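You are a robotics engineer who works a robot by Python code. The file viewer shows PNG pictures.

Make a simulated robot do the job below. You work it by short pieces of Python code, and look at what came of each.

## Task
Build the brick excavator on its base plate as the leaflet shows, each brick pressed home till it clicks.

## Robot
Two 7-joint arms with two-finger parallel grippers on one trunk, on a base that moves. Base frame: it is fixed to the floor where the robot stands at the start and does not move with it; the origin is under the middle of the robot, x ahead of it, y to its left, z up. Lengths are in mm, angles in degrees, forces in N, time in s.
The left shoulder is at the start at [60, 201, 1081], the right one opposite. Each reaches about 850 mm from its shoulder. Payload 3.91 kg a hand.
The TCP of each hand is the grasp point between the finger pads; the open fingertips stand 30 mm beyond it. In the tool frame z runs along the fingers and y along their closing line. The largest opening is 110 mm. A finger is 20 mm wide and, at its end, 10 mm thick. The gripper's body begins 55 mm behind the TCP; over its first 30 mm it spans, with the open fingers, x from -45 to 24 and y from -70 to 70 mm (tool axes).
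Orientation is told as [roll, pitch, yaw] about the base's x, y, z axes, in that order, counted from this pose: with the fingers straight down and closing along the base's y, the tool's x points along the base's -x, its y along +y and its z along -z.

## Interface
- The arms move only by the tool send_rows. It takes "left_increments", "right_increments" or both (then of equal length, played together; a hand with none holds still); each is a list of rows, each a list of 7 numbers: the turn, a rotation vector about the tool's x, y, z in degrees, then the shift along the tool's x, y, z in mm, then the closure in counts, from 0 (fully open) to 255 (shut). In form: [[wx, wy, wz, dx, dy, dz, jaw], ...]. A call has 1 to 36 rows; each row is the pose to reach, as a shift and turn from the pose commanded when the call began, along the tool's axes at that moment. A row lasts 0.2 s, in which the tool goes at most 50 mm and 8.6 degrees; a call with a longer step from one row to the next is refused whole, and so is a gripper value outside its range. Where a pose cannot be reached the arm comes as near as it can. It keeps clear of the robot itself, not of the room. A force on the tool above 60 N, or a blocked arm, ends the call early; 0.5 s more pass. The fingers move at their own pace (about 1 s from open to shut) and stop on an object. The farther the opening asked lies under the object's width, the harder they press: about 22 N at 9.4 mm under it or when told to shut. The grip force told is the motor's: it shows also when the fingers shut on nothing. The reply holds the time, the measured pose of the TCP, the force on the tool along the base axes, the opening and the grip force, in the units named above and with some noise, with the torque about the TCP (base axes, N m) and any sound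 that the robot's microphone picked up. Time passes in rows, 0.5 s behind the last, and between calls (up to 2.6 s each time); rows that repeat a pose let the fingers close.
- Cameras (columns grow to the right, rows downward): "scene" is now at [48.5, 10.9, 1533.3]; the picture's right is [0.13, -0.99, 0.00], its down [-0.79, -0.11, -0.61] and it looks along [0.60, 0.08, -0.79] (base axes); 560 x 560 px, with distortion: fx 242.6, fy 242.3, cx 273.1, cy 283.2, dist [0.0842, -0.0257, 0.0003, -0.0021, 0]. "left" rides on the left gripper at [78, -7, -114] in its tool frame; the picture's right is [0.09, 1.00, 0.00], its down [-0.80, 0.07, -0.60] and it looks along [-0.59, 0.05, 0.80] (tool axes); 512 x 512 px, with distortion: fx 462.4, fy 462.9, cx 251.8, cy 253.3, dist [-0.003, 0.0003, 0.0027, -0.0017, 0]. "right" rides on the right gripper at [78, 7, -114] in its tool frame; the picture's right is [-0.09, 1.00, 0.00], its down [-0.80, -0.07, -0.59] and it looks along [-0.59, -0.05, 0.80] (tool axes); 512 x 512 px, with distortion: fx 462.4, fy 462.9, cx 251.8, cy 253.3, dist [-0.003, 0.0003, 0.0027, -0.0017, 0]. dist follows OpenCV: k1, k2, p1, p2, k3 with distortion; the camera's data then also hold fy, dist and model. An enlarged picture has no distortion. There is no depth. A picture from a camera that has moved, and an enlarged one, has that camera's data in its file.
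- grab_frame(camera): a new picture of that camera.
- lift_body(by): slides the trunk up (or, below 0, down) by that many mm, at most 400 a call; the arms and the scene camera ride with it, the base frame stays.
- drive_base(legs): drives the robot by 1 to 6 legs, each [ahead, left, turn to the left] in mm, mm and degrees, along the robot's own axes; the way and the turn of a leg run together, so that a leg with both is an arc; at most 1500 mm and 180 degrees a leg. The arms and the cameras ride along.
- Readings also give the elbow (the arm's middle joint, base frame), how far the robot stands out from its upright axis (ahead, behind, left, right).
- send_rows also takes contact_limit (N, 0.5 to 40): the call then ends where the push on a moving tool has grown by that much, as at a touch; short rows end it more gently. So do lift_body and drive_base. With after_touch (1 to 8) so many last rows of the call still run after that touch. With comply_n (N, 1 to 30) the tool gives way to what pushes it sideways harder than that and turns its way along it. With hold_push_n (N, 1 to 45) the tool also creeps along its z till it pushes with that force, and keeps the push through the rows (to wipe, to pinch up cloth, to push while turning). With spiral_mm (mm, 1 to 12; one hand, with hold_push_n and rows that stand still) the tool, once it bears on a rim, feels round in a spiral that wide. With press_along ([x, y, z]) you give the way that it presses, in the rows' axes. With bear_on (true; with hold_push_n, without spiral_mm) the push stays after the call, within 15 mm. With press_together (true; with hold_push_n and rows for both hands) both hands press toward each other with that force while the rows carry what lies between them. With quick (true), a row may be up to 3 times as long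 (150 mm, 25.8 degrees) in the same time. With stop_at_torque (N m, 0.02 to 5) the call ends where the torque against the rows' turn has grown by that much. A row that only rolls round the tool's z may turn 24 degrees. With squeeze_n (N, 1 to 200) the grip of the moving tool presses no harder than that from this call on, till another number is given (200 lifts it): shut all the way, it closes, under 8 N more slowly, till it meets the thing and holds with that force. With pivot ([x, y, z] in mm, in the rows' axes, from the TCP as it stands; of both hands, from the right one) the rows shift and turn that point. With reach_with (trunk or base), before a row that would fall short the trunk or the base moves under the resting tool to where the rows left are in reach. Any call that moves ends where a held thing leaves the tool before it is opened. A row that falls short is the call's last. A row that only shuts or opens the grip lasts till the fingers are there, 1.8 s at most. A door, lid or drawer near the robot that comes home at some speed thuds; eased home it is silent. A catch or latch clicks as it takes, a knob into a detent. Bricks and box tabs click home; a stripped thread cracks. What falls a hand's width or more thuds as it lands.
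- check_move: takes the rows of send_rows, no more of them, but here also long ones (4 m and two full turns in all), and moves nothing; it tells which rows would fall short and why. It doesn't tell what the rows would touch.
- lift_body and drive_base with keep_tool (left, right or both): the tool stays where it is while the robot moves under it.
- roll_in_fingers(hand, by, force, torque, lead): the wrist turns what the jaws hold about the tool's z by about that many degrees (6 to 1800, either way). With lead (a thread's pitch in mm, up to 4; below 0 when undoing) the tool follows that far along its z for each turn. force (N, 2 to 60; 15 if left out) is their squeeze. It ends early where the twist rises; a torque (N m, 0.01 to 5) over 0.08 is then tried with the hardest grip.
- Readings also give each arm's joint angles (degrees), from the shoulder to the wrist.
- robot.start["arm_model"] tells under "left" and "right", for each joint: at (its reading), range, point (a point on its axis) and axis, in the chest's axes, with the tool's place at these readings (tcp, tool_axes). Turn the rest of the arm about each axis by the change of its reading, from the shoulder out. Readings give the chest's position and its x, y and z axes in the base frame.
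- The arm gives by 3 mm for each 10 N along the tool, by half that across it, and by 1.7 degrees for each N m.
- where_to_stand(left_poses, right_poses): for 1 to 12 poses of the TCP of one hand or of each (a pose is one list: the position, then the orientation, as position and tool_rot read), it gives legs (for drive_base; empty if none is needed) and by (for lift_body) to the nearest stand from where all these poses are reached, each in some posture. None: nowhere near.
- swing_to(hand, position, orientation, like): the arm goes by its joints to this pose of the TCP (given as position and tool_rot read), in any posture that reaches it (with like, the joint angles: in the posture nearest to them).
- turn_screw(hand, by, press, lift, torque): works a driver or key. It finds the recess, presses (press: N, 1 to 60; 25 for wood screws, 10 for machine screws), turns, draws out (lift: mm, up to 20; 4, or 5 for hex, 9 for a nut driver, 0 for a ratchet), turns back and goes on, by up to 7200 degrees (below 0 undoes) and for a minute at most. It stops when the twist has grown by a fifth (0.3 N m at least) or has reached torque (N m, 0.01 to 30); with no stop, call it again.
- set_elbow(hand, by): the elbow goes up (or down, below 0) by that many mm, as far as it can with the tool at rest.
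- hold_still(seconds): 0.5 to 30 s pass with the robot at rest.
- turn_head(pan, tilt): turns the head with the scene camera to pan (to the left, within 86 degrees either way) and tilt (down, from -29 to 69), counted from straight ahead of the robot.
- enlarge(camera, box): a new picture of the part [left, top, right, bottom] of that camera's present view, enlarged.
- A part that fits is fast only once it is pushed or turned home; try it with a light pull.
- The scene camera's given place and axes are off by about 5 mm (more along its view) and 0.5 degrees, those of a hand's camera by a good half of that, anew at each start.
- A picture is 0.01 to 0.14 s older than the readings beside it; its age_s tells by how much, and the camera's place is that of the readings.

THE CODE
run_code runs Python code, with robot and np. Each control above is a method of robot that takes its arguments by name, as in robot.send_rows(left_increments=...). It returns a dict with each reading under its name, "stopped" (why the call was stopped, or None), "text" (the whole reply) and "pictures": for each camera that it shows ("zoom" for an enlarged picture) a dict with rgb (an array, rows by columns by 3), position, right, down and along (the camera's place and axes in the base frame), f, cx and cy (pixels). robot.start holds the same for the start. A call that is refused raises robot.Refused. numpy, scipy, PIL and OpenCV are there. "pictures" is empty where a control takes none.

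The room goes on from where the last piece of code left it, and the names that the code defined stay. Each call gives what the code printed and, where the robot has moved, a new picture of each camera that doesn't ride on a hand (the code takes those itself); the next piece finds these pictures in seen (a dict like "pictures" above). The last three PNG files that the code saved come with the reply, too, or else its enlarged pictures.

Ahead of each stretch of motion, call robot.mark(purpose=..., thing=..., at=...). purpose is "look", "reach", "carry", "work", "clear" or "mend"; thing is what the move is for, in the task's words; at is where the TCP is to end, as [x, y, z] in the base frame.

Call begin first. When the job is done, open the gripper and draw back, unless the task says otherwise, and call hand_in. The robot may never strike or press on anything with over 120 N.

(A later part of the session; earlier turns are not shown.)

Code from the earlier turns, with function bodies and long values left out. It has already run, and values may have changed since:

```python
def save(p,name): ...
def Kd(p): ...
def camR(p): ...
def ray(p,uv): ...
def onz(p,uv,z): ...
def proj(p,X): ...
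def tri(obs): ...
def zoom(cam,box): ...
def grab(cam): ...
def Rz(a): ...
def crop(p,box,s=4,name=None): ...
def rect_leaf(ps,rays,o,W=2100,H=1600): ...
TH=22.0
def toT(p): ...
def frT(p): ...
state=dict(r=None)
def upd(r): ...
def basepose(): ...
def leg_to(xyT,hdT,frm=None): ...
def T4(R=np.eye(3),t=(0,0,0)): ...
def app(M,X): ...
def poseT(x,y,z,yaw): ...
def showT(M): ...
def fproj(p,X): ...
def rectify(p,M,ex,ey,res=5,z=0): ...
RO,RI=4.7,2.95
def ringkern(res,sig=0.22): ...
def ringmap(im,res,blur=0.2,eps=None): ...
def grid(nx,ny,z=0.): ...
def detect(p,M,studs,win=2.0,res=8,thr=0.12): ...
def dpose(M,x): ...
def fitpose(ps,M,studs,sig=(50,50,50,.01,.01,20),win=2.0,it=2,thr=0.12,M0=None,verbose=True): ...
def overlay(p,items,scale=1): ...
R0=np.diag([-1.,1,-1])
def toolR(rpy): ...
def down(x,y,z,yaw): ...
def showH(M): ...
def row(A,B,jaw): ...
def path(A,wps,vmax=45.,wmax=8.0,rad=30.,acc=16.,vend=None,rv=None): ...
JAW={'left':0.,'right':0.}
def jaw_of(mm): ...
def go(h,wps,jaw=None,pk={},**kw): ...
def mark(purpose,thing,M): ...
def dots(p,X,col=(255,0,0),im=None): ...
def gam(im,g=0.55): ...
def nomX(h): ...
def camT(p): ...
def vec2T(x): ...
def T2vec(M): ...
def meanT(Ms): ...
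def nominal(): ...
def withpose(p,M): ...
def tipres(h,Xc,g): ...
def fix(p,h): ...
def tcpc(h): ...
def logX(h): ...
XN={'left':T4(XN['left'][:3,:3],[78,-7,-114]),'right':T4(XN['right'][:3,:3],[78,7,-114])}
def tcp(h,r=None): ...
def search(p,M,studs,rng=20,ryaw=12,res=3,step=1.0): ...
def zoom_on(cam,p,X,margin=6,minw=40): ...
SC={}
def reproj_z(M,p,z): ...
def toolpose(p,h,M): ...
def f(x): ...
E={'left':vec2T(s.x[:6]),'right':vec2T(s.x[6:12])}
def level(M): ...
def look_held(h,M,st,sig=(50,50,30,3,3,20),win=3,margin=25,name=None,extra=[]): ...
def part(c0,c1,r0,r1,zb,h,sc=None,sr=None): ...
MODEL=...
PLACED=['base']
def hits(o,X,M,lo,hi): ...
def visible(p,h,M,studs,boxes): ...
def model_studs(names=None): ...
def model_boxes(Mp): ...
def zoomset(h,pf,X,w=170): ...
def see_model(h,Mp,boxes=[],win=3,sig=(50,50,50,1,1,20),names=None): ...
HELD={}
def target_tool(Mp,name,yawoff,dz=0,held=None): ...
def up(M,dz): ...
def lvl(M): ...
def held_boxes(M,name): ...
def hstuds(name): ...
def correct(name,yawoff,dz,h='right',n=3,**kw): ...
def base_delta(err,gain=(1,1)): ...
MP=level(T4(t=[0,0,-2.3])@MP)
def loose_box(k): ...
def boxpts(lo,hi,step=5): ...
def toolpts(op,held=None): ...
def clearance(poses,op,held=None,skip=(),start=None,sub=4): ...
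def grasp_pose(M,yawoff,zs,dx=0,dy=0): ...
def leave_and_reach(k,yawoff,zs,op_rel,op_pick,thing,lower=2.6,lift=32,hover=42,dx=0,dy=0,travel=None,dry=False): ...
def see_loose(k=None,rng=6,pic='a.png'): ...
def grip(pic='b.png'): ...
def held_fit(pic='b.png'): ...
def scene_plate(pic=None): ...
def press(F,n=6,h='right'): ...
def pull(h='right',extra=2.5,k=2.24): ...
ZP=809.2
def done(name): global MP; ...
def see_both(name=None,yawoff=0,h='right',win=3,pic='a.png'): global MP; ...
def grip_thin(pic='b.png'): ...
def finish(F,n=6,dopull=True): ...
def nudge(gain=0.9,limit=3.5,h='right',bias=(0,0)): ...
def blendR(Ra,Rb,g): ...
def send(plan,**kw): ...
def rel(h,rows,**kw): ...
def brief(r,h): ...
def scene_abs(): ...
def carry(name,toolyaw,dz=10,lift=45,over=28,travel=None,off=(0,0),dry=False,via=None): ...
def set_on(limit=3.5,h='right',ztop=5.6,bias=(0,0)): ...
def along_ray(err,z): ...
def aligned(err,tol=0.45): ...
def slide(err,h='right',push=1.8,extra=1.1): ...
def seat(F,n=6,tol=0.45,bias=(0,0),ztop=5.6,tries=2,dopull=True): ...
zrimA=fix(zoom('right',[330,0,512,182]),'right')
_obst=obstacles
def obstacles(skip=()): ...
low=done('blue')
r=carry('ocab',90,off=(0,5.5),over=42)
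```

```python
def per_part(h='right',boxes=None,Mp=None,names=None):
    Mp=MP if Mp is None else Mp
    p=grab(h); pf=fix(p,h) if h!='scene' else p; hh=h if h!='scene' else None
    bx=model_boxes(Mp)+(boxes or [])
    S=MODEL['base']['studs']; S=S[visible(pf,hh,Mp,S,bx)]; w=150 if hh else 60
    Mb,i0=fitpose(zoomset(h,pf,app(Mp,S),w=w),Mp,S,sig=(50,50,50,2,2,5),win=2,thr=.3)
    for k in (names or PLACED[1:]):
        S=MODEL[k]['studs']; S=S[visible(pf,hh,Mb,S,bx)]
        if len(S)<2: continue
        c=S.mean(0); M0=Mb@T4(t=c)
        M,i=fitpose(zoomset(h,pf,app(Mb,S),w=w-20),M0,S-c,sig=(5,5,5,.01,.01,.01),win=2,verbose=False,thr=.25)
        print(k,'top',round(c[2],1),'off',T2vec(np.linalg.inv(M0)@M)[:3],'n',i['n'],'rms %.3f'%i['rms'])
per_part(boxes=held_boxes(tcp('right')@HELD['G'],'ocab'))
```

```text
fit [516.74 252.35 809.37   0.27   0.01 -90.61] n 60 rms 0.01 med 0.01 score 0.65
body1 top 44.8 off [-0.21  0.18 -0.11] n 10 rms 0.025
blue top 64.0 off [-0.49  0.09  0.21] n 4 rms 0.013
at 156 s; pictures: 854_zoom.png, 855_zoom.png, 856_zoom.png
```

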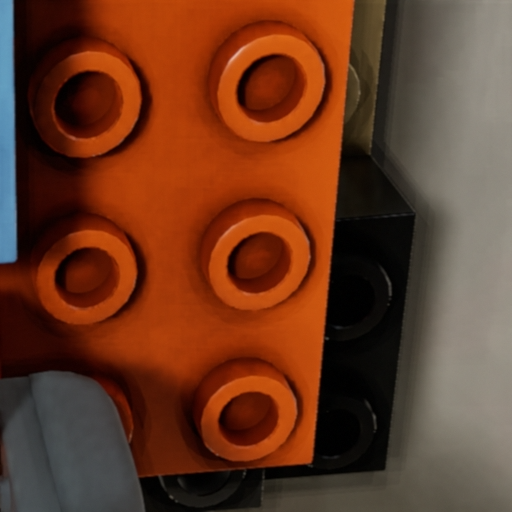

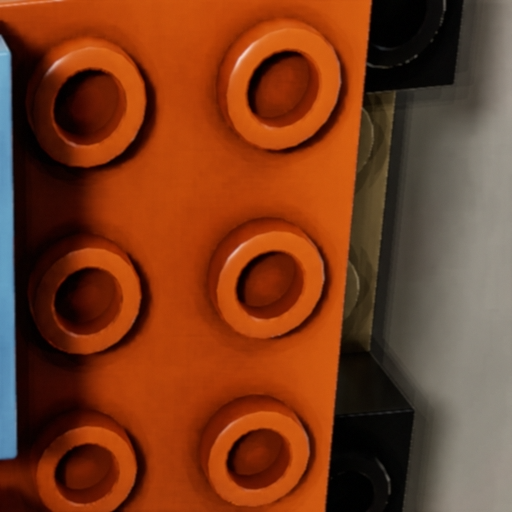

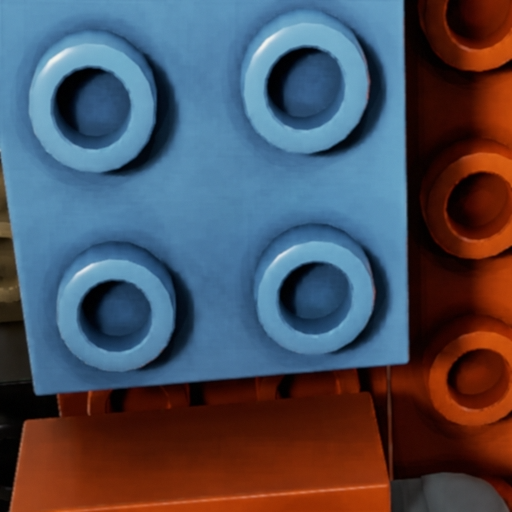

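```python
KL=5.0; SIDE=np.array([-0.08,-0.19])
def side_shift(h,dF,F0=(0,0)):
    d=(np.array(F0)+SIDE*dF)/KL
    return (tcp(h)[:3,:3].T@frT([d[0],d[1],0]))[:2]
def press(F,n=6,h='right'):
    mark('work',HELD['thing'],HELD['Tt'])
    F0=np.array(state['r'][h+'_ft_force'])@Rz(TH); s=side_shift(h,F-max(F0[2],0),0.7*F0[:2])
    return rel(h,[[0,0,0,s[0]*t,s[1]*t,0,JAW[h]] for t in ([.3,.6,.8,.92]+[1]*(n-4))[:n]],hold_push_n=F)
def pull(h='right',extra=2.5,k=2.24):
    F0=np.array(state['r'][h+'_ft_force'])@Rz(TH); F=F0[2]; d=max(F,0)/k+extra; n=max(1,int(np.ceil(d/7))); s=side_shift(h,-F,0.7*F0[:2])
    return rel(h,[[0,0,0,s[0]*t,s[1]*t,-d*t,JAW[h]] for t in {1:[1],2:[.62,1],3:[.4,.8,1],4:[.3,.6,.85,1]}[n]])
ok=seat(19,n=5,bias=(-0.2,-1.0))
```

```text
right t 157.5 [532.85 283.69 891.67  -0.28   0.05  -0.56] F [-0.3   0.34 -0.4 ] open 30.8 grip 21.5 q [-31, 60, -15, 76, -8, 53, 57] stopped: stopped in row 6 (right hand): the force on the tool changed by as much as was asked; the  {}
held [-1.02  0.08 14.66  0.01 -0.05 -0.  ] n 4 rms 0.038
fit [517.37 251.37 809.4   -0.12  -0.34 -90.71] n 68 rms 0.05 med 0.03 score 0.63
>> held part against its place (col,row,up,rx,ry,rz): [-0.13 -0.05  3.84  0.12  0.05  0.15]
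LOG hover [2.52 5.92] got [-0.13 -0.05  3.84]
right t 158.7 [531.01 284.26 888.63  -0.18  -0.37  -0.53] F [-1.83 -2.39 19.2 ] open 30.8 grip 21.8 q [-30, 61, -15, 76, -8, 52, 57] stopped:  {'heard': 'click'}
held [-1.05  0.07 14.65  0.01 -0.04 -0.01] n 4 rms 0.035
fit [515.88 252.03 809.87   0.04  -0.27 -90.63] n 49 rms 0.03 med 0.02 score 0.63
>> held part against its place (col,row,up,rx,ry,rz): [-0.12 -0.04  0.26  0.37  0.08  0.11]
right t 159.4 [532.56 282.41 888.58  -0.38  -0.1   -0.5 ] F [-0.07 -0.19 -1.3 ] open 30.8 grip 22.2 q [-31, 61, -15, 76, -8, 52, 57] stopped:  {}
held [-1.03  0.08 14.64  0.   -0.04 -0.01] n 4 rms 0.035
fit [517.09 249.91 810.    -0.22  -0.49 -90.6 ] n 51 rms 0.04 med 0.03 score 0.63
>> held part against its place (col,row,up,rx,ry,rz): [-0.1  -0.06  0.28  0.37  0.1   0.11]
HOME
at 159 s; pictures: scene, a.png
```

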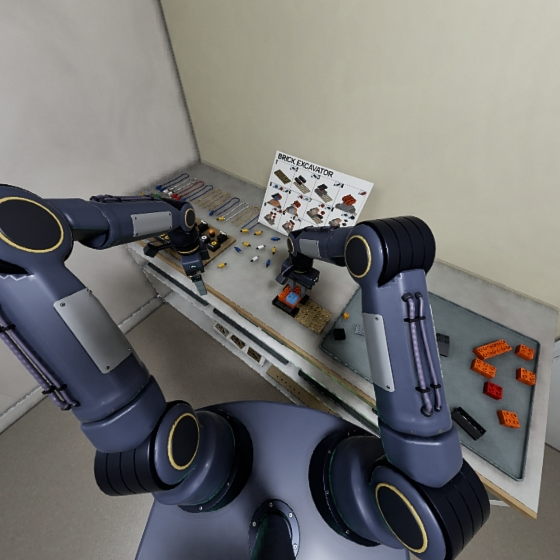

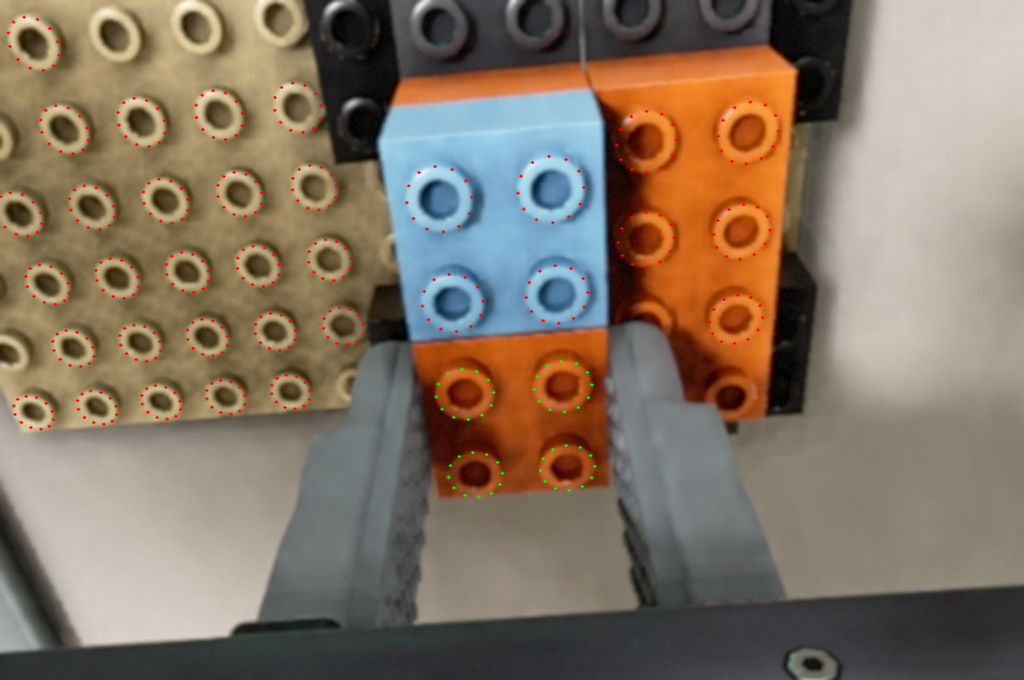

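```python
low=done('ocab')
A=tcp('right'); Gs=grasp_pose(SC['bslope'],90,11.5,0,-6); print(showH(Gs))
print(robot.check_move(right_increments=[row(A,B,0) for B in (up(A,40),up(Gs,40),Gs,up(Gs,60),down(517,314,930,-90.6),down(517,314,884,-90.6))])['text'])
```

```text
lifted 0.5
[ 481.31 -263.06  837.8     0.      0.    -18.04]
every row is in reach
at 159 s; pictures: scene
```

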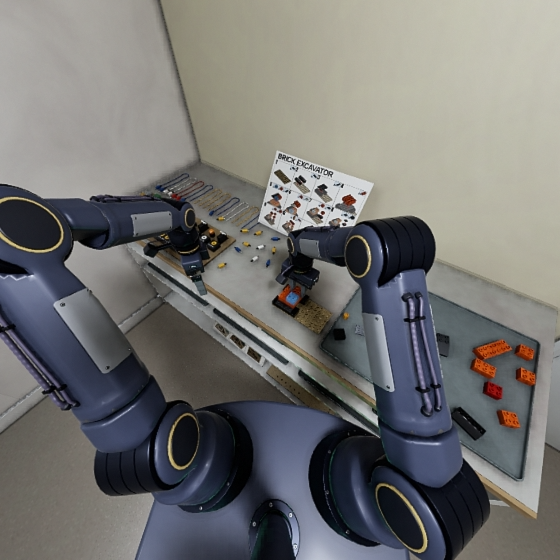

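```python
r=leave_and_reach('bslope',90,11.5,43,80,'black slope brick',lower=1.2,hover=40,lift=32,dy=-6)
see_loose()
```

```text
rows 17 clear [('ocab', (2.7, 1)), ('body1', (5.5, 0)), ('blue', (5.5, 1))] [('blue', (16.2, 0)), ('ocab', (16.2, 0)), ('bslope', (22.9, 13))]
right t 160.2 [532.57 282.61 888.68  -0.43  -0.09  -0.51] F [ 0.56 -0.22 -0.2 ] open 42.6 grip 0.1 q [-31, 61, -15, 76, -8, 52, 57] stopped:  {}
right t 164.7 [ 479.05 -261.41  877.12    0.11    0.19  -17.98] F [ 0.2  -0.84 -0.3 ] open 79.7 grip 0.0 q [26, 17, -34, 125, -3, 24, -8] stopped:  {}
fit [ 486.05 -265.32  827.59    0.     -0.   -108.25] n 4 rms 0.01 med 0.01 score 0.52
moved by [-0.96 -0.4   1.29  0.   -0.   -0.2 ] score 0.45
grasp clearance [('rimN', (19.2, 0)), ('o22D', (58.3, 0)), ('rimR', (69.9, 0))]
at 165 s; pictures: scene, a.png
```

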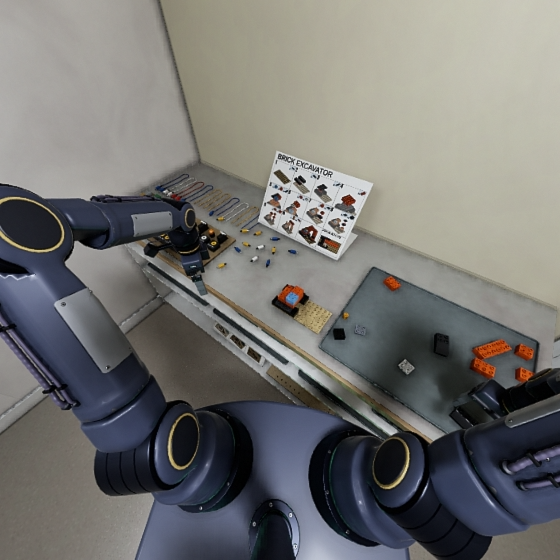

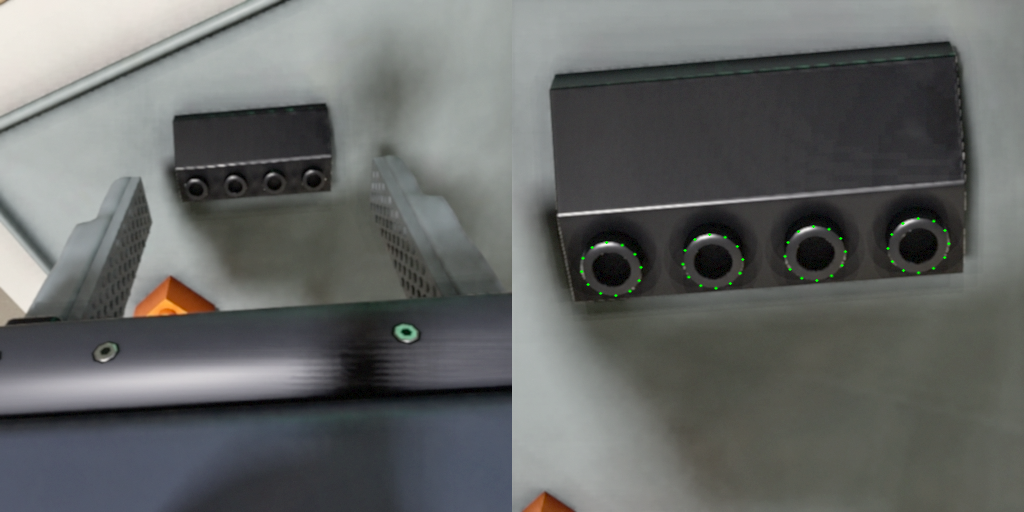

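```python
scene_plate()
grip()
r=carry('bslope',0,off=(-5.5,0),over=48)
if r: err=see_both(win=5)
```

```text
scene: plate against belief [-2.77  0.78  0.75 -0.1  -0.18 -0.03] n 56 med 0.03
right t 167.1 [ 480.68 -262.2   837.97    0.29    0.07  -18.41] F [-0.52  0.32 -0.1 ] open 63.0 grip 22.2 q [34, 24, -28, 124, 3, 17, -13] stopped:  {}
in hand [-6.37  0.26 11.65  0.01  0.   -0.45] n 4 rms 0.027
part turned 270 target [517.53 312.29 884.85   0.     0.   -91.05] rows 18 clear [('blue', (4.9, 14)), ('ocab', (4.9, 14)), ('body1', (6.3, 15))] fingers at home [('body1', (0.8, 0)), ('ocab', (4.1, 0)), ('body2', (4.2, 0))]
right t 171.9 [518.05 316.49 897.07   0.28   0.07 -91.24] F [-0.43 -0.26  0.  ] open 63.0 grip 22.2 q [-47, 70, -41, 71, 24, 58, 132] stopped:  {}
held [-6.46  0.26 11.72  0.05  0.   -0.34] n 4 rms 0.030
fit [515.51 251.17 810.58  -0.27  -0.25 -90.71] n 10 rms 0.08 med 0.05 score 0.44
>> held part against its place (col,row,up,rx,ry,rz): [-2.56  1.63 11.03  0.5   0.32 -0.19]
at 172 s; pictures: scene, b.png, a.png
```

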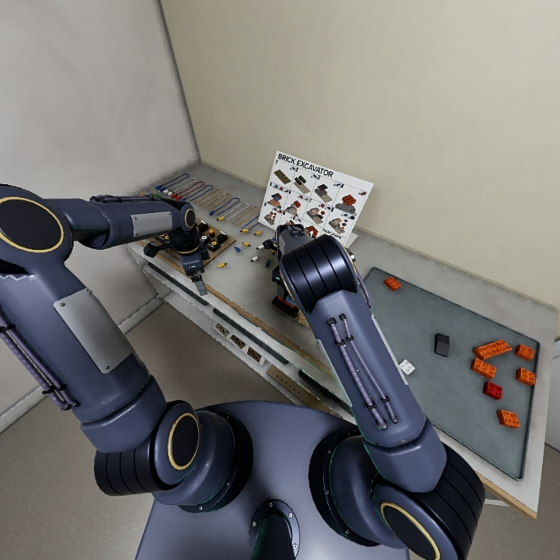

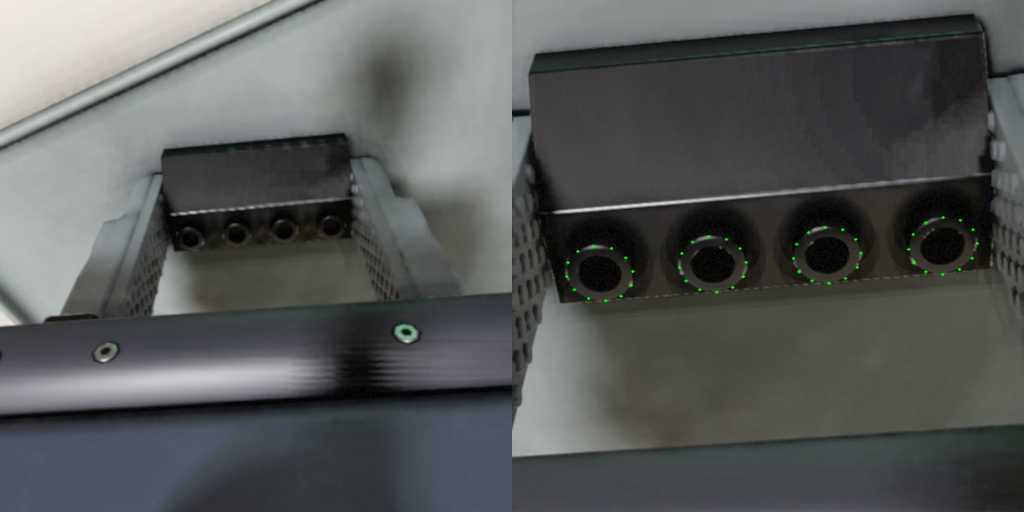

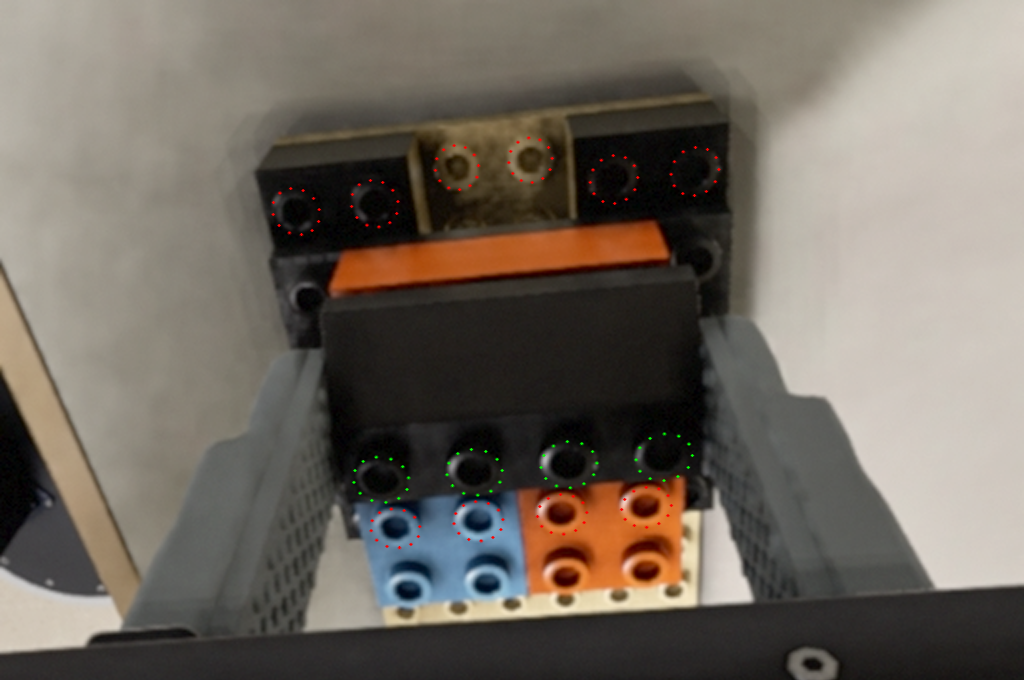

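```python
ok=seat(28,n=6,bias=(0.6,0))
```

```text
right t 173.5 [518.18 314.86 889.19   0.3    0.05 -91.11] F [ 0.74  0.24 -0.1 ] open 63.0 grip 22.3 q [-47, 70, -41, 72, 24, 56, 132] stopped: stopped in row 6 (right hand): the force on the tool changed by as much as was asked; the  {}
held [-6.48  0.26 11.74  0.05  0.   -0.3 ] n 4 rms 0.034
fit [516.62 252.3  809.93  -0.17  -0.25 -90.55] n 10 rms 0.09 med 0.06 score 0.43
>> held part against its place (col,row,up,rx,ry,rz): [ 0.2   1.01  3.77  0.43  0.31 -0.26]
LOG hover [-2.56  1.63] got [0.2  1.01 3.77]
right t 174.3 [517.05 314.59 889.82   0.24  -0.11 -90.68] F [2.47 0.51 5.8 ] open 63.0 grip 21.7 q [-47, 70, -40, 72, 24, 57, 132] stopped:  {}
held [-6.44  0.27 11.66  0.05  0.   -0.31] n 4 rms 0.033
fit [515.53 251.73 810.68  -0.28  -0.37 -90.54] n 10 rms 0.06 med 0.05 score 0.44
>> held part against its place (col,row,up,rx,ry,rz): [0.03 0.91 3.85 0.47 0.26 0.16]
right t 175.3 [514.78 314.33 888.12   0.07  -0.17 -90.57] F [3.14 0.03 5.8 ] open 63.0 grip 21.6 q [-47, 70, -40, 72, 24, 56, 132] stopped:  {}
held [-6.47  0.27 11.74  0.04  0.   -0.33] n 4 rms 0.029
fit [514.27 251.95 809.97  -0.23  -0.35 -90.41] n 12 rms 0.07 med 0.04 score 0.45
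>> held part against its place (col,row,up,rx,ry,rz): [0.53 0.06 2.78 0.26 0.19 0.17]
right t 176.7 [513.78 313.55 885.16   0.2    0.08 -90.7 ] F [-0.66 -1.89 27.6 ] open 63.0 grip 21.2 q [-46, 71, -40, 72, 24, 56, 132] stopped:  {'heard': 'click'}
held [-6.52  0.25 11.7   0.03  0.   -0.27] n 4 rms 0.026
fit [513.08 251.27 810.17  -0.31  -0.32 -90.57] n 15 rms 0.08 med 0.05 score 0.47
>> held part against its place (col,row,up,rx,ry,rz): [ 0.58 -0.   -0.4   0.47  0.4   0.14]
right t 177.7 [513.83 314.58 885.31  -0.02  -0.   -90.71] F [ 0.07  0.19 -0.7 ] open 63.0 grip 21.8 q [-47, 70, -40, 72, 24, 56, 132] stopped:  {}
held [-6.51  0.24 11.69  0.04 -0.   -0.29] n 4 rms 0.028
fit [512.99 252.2  810.33  -0.43  -0.37 -90.49] n 11 rms 0.08 med 0.05 score 0.45
>> held part against its place (col,row,up,rx,ry,rz): [ 0.54  0.04 -0.35  0.38  0.37  0.07]
HOME
at 178 s; pictures: scene, a.png
```

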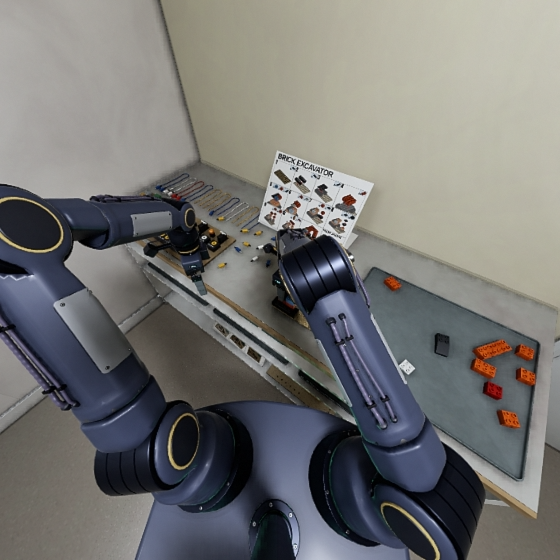

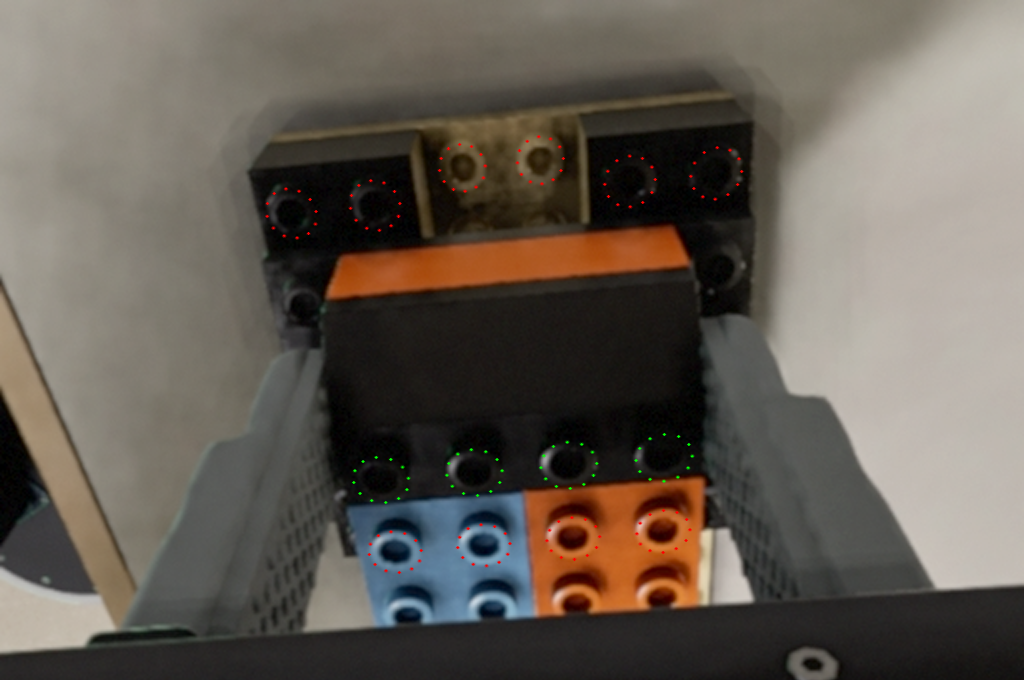

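```python
def finish(F,n=6,dopull=True):
    r=press(F,n); err=see_both()
    if 'click' in str(r.get('heard')) and err[2]<0.9:
        if dopull:
            r=pull(extra=3.0); err=see_both()
        print('HOME' if err[2]<0.9 else 'CAME OFF'); return err[2]<0.9
    print('NOT HOME'); return False
def done(name):
    global MP
    PLACED.append(name); z=app(MP,MODEL[name]['c'])[2]-(ZP+0.5+MODEL[name]['c'][2]); x=showT(MP); MP=poseT(x[0],x[1],ZP+0.4,x[5]); print('lifted',round(z,1)); return float(np.clip(0.5*z+0.5*2.4,1.0,5))
low=done('bslope')
r=leave_and_reach('white',90,26.0,74,30,'white 2x2 plate',lower=0.8,hover=28,lift=36)
see_loose()
```

```text
lifted 0.3
rows 14 clear [('blue', (4.6, 1)), ('bslope', (4.6, 1)), ('body1', (5.3, 0))] [('blue', (16.9, 0)), ('ocab', (16.9, 0)), ('white', (24.0, 10))]
right t 178.7 [513.76 314.03 885.89   0.27   0.13 -90.7 ] F [-0.73 -0.46  0.5 ] open 73.6 grip 0.2 q [-47, 70, -40, 73, 24, 56, 132] stopped:  {}
right t 182.6 [ 529.52 -101.38  865.56    0.21    0.01  -18.23] F [-0.43 -0.26  0.2 ] open 30.1 grip 0.0 q [-2, 29, -33, 122, -6, 23, 27] stopped:  {}
fit [ 531.27 -101.2   812.3     0.      0.   -107.99] n 4 rms 0.01 med 0.01 score 0.52
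moved by [ 0.71 -0.17 -1.2   0.    0.    0.04] score 0.47
grasp clearance [('rimN', (77.9, 0)), ('gslope', (90.2, 0)), ('gray', (101.6, 0))]
at 183 s; pictures: scene, a.png
```

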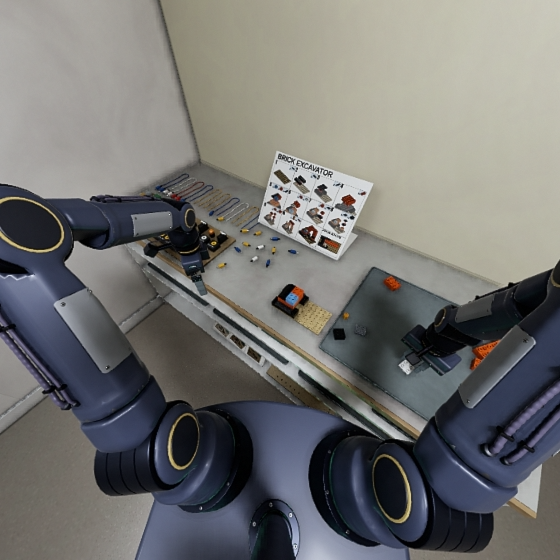

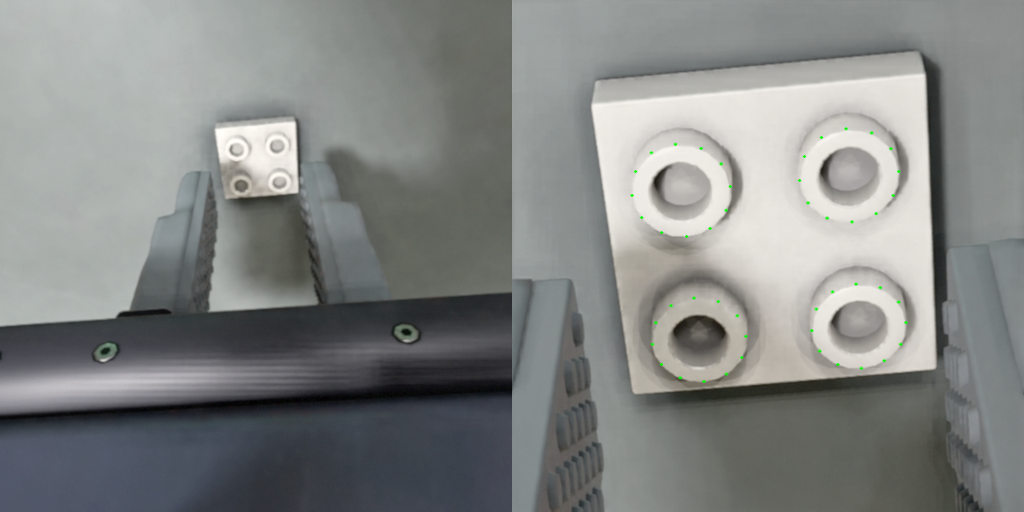

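```python
h='right'; k='white'
G=grasp_pose(SC[k],90,26.0); A=tcp(h)
mark('reach',HELD['thing'],G)
send({h:(path(A,[up(G,16),up(G,5.0)],vmax=16,acc=8,rad=10),JAW[h])})
see_loose(rng=4,pic=None)
G=grasp_pose(SC[k],90,26.0); v=T2vec(np.linalg.inv(tcp(h))@G); print(v)
c=v[:2]*0.7
r=rel(h,[[0,0,v[5]*.6,c[0],c[1],z,JAW[h]] for z in np.arange(1,v[2]+5,1.3)],contact_limit=2.5)
see_loose(rng=3); print(T2vec(np.linalg.inv(tcp(h))@SC[k]@T4(Rz(90))@T4(R0)))
```

```text
right t 183.7 [ 530.58 -100.98  843.96    0.14   -0.05  -18.3 ] F [ 0.39  0.7  -0.5 ] open 30.1 grip 0.1 q [1, 33, -31, 122, -5, 20, 26] stopped:  {}
fit [ 530.42 -101.23  812.66    0.      0.   -107.99] n 4 rms 0.04 med 0.04 score 0.49
moved by [-0.85 -0.03  0.36  0.    0.    0.  ] score 0.46
grasp clearance [('rimN', (77.2, 0)), ('gslope', (91.0, 0)), ('gray', (102.1, 0))]
[ 0.08 -0.3   5.3   0.14  0.05 -0.31]
right t 185.5 [ 531.12 -101.96  839.7    -0.02   -0.07  -17.78] F [-0.47 -0.35 -0.2 ] open 30.1 grip 0.1 q [2, 34, -30, 122, -5, 19, 25] stopped: stopped in row 6 (right hand): the force on the tool changed by as much as was asked; the  {}
fit [ 531.04 -101.57  813.16    0.01    0.   -107.87] n 4 rms 0.05 med 0.04 score 0.50
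moved by [ 0.61 -0.34  0.5   0.    0.    0.12] score 0.44
grasp clearance [('rimN', (77.8, 0)), ('gslope', (90.9, 0)), ('gray', (102.6, 0))]
[ 0.23  0.35 26.54 -0.02  0.06  0.09]
at 185 s; pictures: scene, a.png
```

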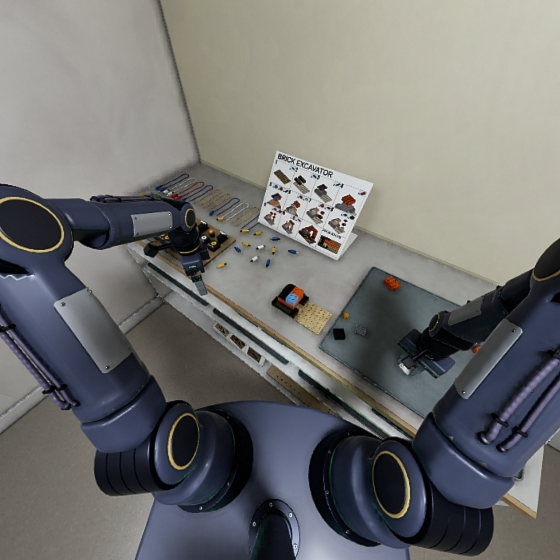

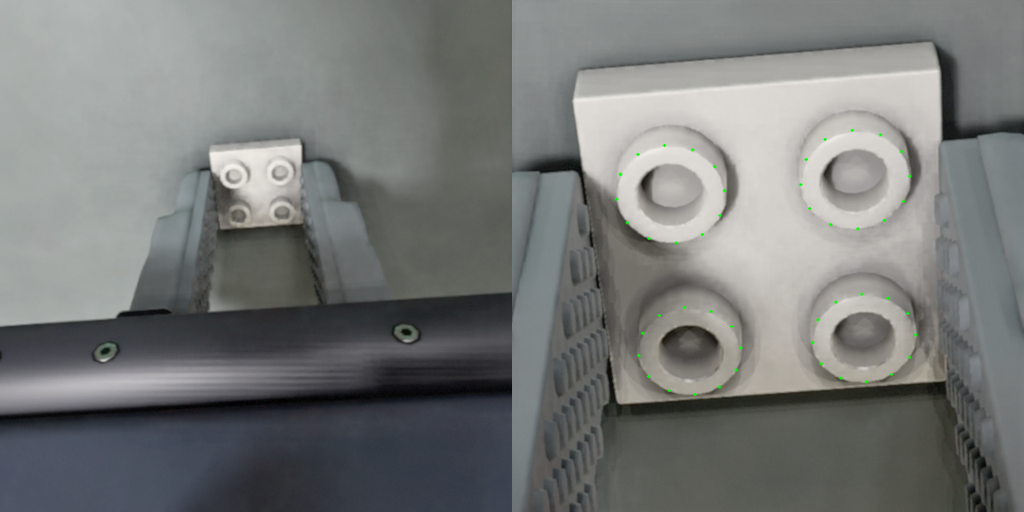

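```python
r=rel(h,[[0,0,0,0,0,0,jaw_of(14)]])
held_fit('a.png')
```

```text
right t 186.2 [ 532.42 -101.12  838.78    0.07    0.08  -17.71] F [-0.39  0.37  0.9 ] open 24.7 grip 22.3 q [2, 34, -30, 121, -5, 19, 25] stopped:  {}
Traceback (most recent call last):
  File "code86", line 3, in <module>
    held_fit('a.png')
    ~~~~~~~~^^^^^^^^^
  File "code54", line 11, in held_fit
    zz=fix(zoom_on(h,pf,app(M,Sv),margin=35,minw=110),h)
           ~~~~~~~^^^^^^^^^^^^^^^^^^^^^^^^^^^^^^^^^^^
  File "code35", line 13, in zoom_on
    u=fproj(p,np.array(X,float).reshape(-1,3)); c=(u.min(0)+u.max(0))/2; w=max((u.max(0)-u.min(0)).max()+2*margin,minw); N=p['rgb'].shape[0]
                                                   ~~~~~^^^
ValueError: zero-size array to reduction operation minimum which has no identity
at 186 s; pictures: scene
```

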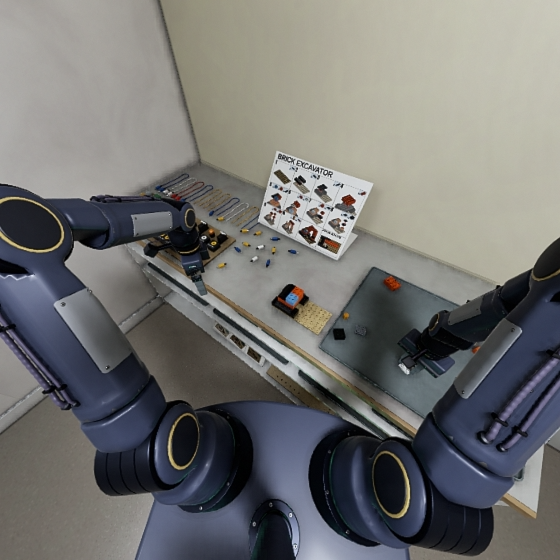

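```python
def visible(p,h,M,studs,boxes):
    a=np.linspace(0,2*np.pi,9)[:-1]; ring=np.c_[np.cos(a),np.sin(a),0*a]*RO
    X=app(M,(studs[:,None]+ring[None]).reshape(-1,3)); o=np.array(p['position']); bad=np.zeros(len(X),bool)
    boxes=list(boxes)
    if h:
        T=camT(p)@np.linalg.inv(XN[h]@E[h]); w=state['r'][h+'_opening']/2; wi=w+1.5
        boxes+=[(T,[-10.5,wi,-60],[10.5,w+10,30]),(T,[-10.5,-w-10,-60],[10.5,-wi,30]),(T,[-11,wi,-60],[11,w+16,6]),(T,[-11,-w-16,-60],[11,-wi,6])]
        Xt=app(np.linalg.inv(T),X); ct=(XN[h]@E[h])[:3,3]
        bad|=(ct[0]-Xt[:,0])/(Xt[:,2]-ct[2])>0.93
    for Mb,lo,hi in boxes: bad|=hits(o,X,Mb,np.array(lo),np.array(hi))
    u=fproj(p,X); N=p['rgb'].shape[0]; bad|=(u.min(1)<2)|(u.max(1)>N-3)
    return bad.reshape(len(studs),-1).sum(1)==0
held_fit('a.png'); scene_plate()
```

```text
in hand [ 0.82  0.08 26.35 -0.   -0.04 -0.19] n 4 rms 0.060
scene: plate against belief [-0.94 -2.54  0.25 -0.1  -0.12 -0.01] n 56 med 0.03
at 186 s; pictures: a.png
```

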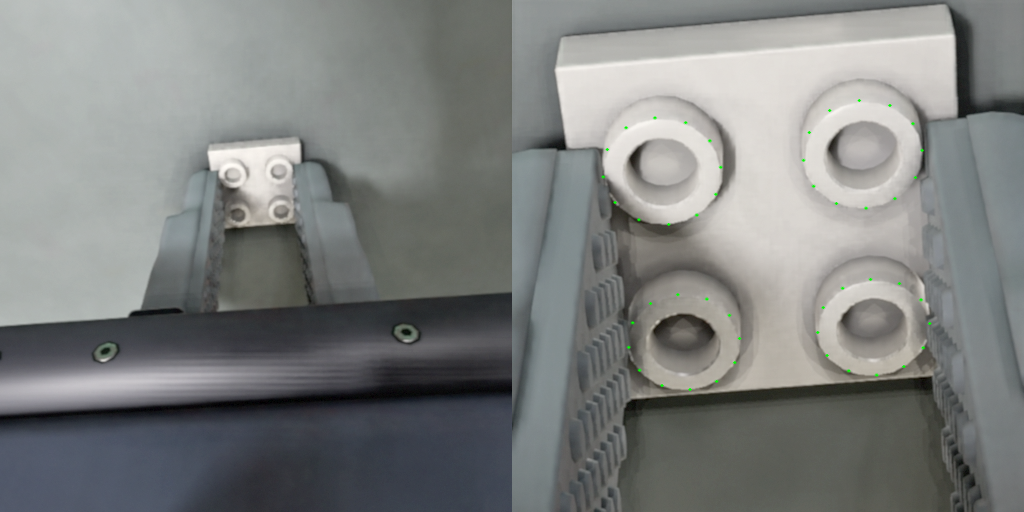

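```python
r=carry('white',90,over=30)
if r: err=see_both(win=5)
```

```text
part turned 0 target [498.1  284.25 906.35   0.     0.    -0.68] rows 14 clear [('blue', (6.3, 11)), ('ocab', (6.3, 11)), ('bslope', (6.3, 11))] fingers at home [('blue', (2.7, 0)), ('bslope', (2.7, 0)), ('ocab', (5.8, 0))]
right t 190.0 [497.45 285.31 916.5   -0.07   0.22  -0.95] F [-0.26 -0.65  0.6 ] open 24.7 grip 22.7 q [-39, 57, -21, 81, -1, 53, 56] stopped:  {}
held [ 0.84  0.05 26.27  0.   -0.08 -0.01] n 4 rms 0.074
fit [512.28 250.07 809.35   0.05   0.02 -90.49] n 70 rms 0.05 med 0.02 score 0.62
>> held part against its place (col,row,up,rx,ry,rz): [-3.16 -0.   10.49 -0.19 -0.1  -0.45]
at 190 s; pictures: scene, a.png
```

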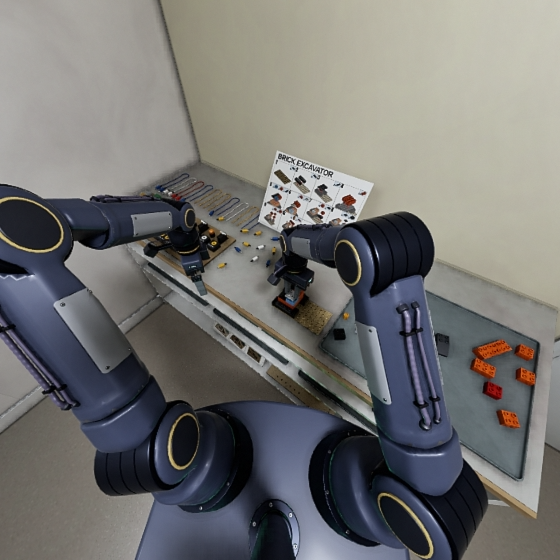

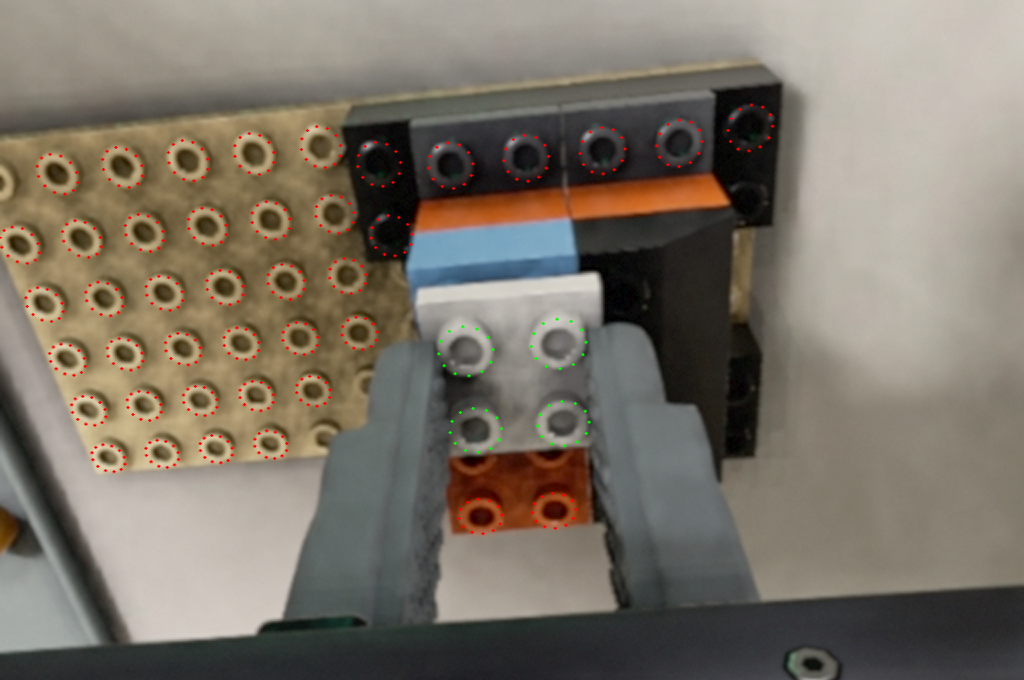

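```python
ok=seat(19,n=5,bias=(-0.2,0))
```

```text
right t 191.6 [498.83 282.95 909.22   0.1   -0.1   -0.43] F [0.41 1.02 0.2 ] open 24.7 grip 21.9 q [-38, 58, -21, 82, -1, 51, 56] stopped: stopped in row 6 (right hand): the force on the tool changed by as much as was asked; the  {}
held [ 0.8   0.05 26.33 -0.   -0.08 -0.03] n 4 rms 0.079
fit [513.7  250.72 809.47   0.02  -0.05 -90.38] n 66 rms 0.05 med 0.02 score 0.62
>> held part against its place (col,row,up,rx,ry,rz): [-0.16  0.19  3.05  0.16  0.15 -0.02]
LOG hover [-3.16 -0.  ] got [-0.16  0.19  3.05]
right t 192.8 [498.77 281.74 907.22   0.17  -0.39  -0.43] F [-0.46 -3.27 19.9 ] open 24.7 grip 22.1 q [-38, 58, -21, 82, -1, 50, 56] stopped:  {'heard': 'click'}
held [ 0.79  0.04 26.29  0.01 -0.08 -0.07] n 4 rms 0.072
fit [514.01 249.45 810.8    0.14  -0.1  -90.39] n 65 rms 0.05 med 0.02 score 0.61
>> held part against its place (col,row,up,rx,ry,rz): [-0.19  0.11 -0.18  0.33  0.26  0.02]
right t 193.6 [497.29 283.46 908.81   0.05  -0.16  -0.49] F [-0.67 -0.59 -2.1 ] open 24.7 grip 21.7 q [-39, 58, -21, 82, -1, 51, 56] stopped:  {}
held [ 0.78  0.05 26.3   0.01 -0.07 -0.07] n 4 rms 0.069
fit [512.1  251.   812.38  -0.07  -0.19 -90.44] n 60 rms 0.05 med 0.03 score 0.61
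>> held part against its place (col,row,up,rx,ry,rz): [-0.19  0.15 -0.18  0.31  0.23  0.03]
HOME
at 194 s; pictures: scene, a.png
```

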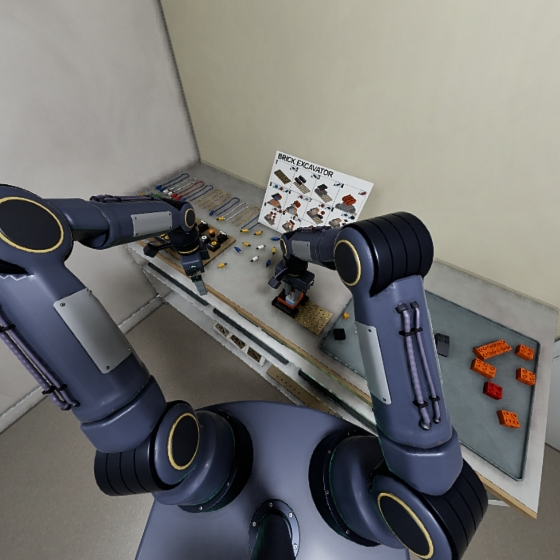

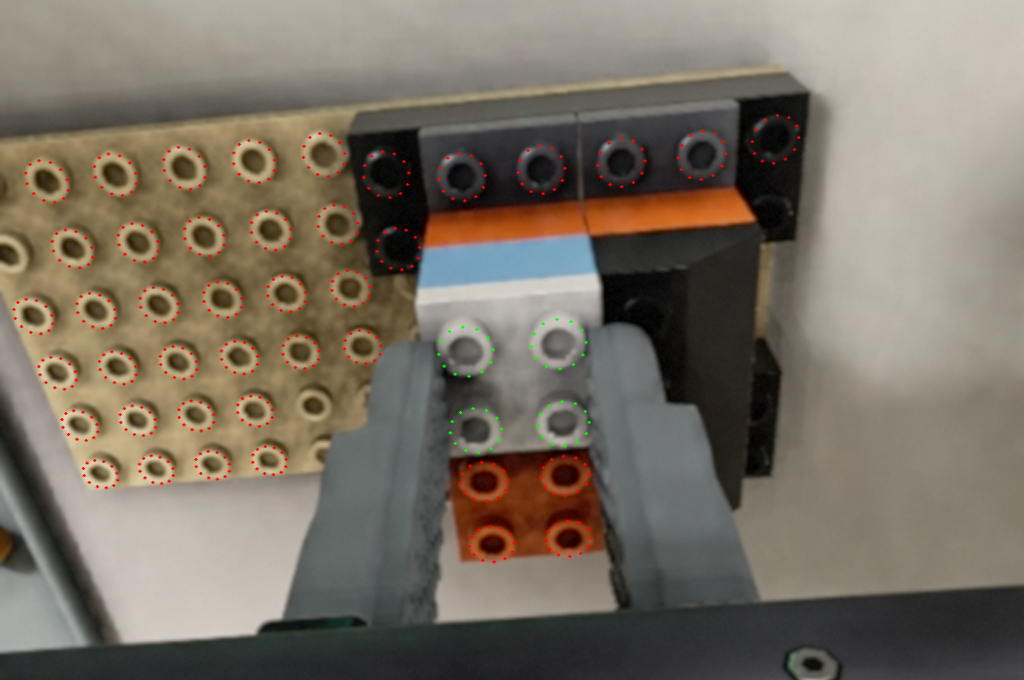

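```python
low=done('white')
r=leave_and_reach('o23B',90,14.0,36,62,'orange 2x3 brick',lower=low,hover=38,lift=22)
see_loose()
```

```text
lifted 2.6
rows 17 clear [('white', (1.8, 0)), ('bslope', (5.1, 0)), ('blue', (5.4, 0))] [('white', (19.7, 0)), ('o23B', (23.1, 13)), ('blue', (25.8, 0))]
right t 194.4 [497.89 280.88 907.71   0.01  -0.16  -0.47] F [ 0.32 -0.02 -0.5 ] open 35.6 grip 0.0 q [-38, 58, -21, 82, -1, 51, 56] stopped:  {}
right t 198.8 [ 654.74 -264.5   877.62    0.03   -0.02    0.02] F [0.   0.54 0.6 ] open 61.6 grip 0.0 q [29, 34, -24, 90, 0, 43, -19] stopped:  {}
fit [ 654.46 -266.24  827.38    0.     -0.    -89.59] n 6 rms 0.02 med 0.01 score 0.61
moved by [ 0.01  1.02  1.08  0.   -0.   -0.06] score 0.54
grasp clearance [('red', (23.9, 0)), ('o26', (30.5, 0)), ('gslope', (38.0, 0))]
at 199 s; pictures: scene, a.png
```

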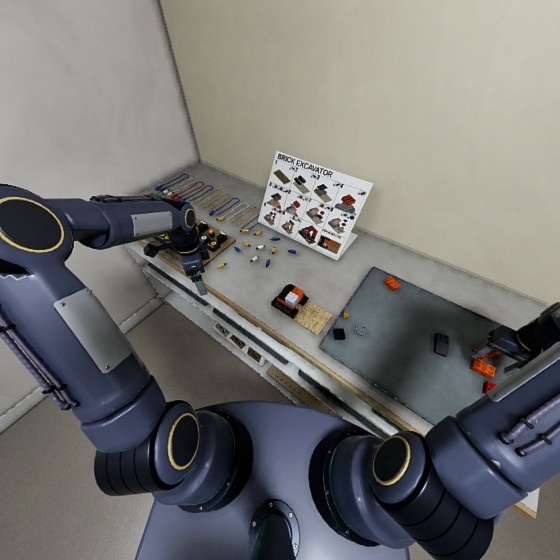

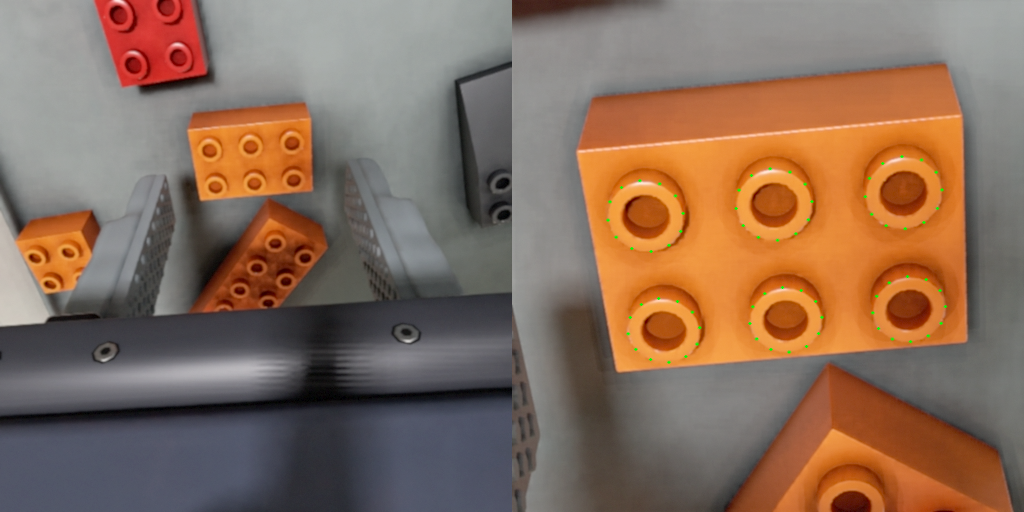

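```python
scene_plate()
grip()
r=carry('boom1',90,off=(0,4.5),over=34,dz=11)
if r: err=see_both(win=5)
```

```text
scene: plate against belief [-1.46 -1.34  0.14 -0.07 -0.18  0.02] n 56 med 0.03
right t 201.3 [ 654.25 -266.58  841.85    0.15    0.32    0.66] F [ 0.71  0.68 -0.4 ] open 46.5 grip 22.2 q [32, 39, -23, 89, 2, 40, -20] stopped:  {}
in hand [ 0.32  0.08 14.53  0.01 -0.05  0.1 ] n 6 rms 0.047
part turned 0 target [528.62 274.79 907.33   0.     0.    -0.34] rows 18 clear [('white', (4.6, 15)), ('ocab', (7.3, 15)), ('bslope', (7.3, 15))] fingers at home [('ocab', (3.7, 0)), ('bslope', (3.7, 0)), ('white', (6.3, 0))]
right t 206.0 [532.88 273.34 917.32  -0.11  -0.    -0.13] F [-0.45 -0.57  0.2 ] open 46.5 grip 21.5 q [-36, 58, -23, 78, 0, 54, 51] stopped:  {}
held [ 0.21  0.09 14.68  0.02 -0.1   0.05] n 6 rms 0.048
fit [512.4  249.01 810.07  -0.02  -0.38 -90.48] n 52 rms 0.05 med 0.02 score 0.62
>> held part against its place (col,row,up,rx,ry,rz): [0.06 4.04 9.54 0.12 0.25 0.29]
at 206 s; pictures: scene, b.png, a.png
```

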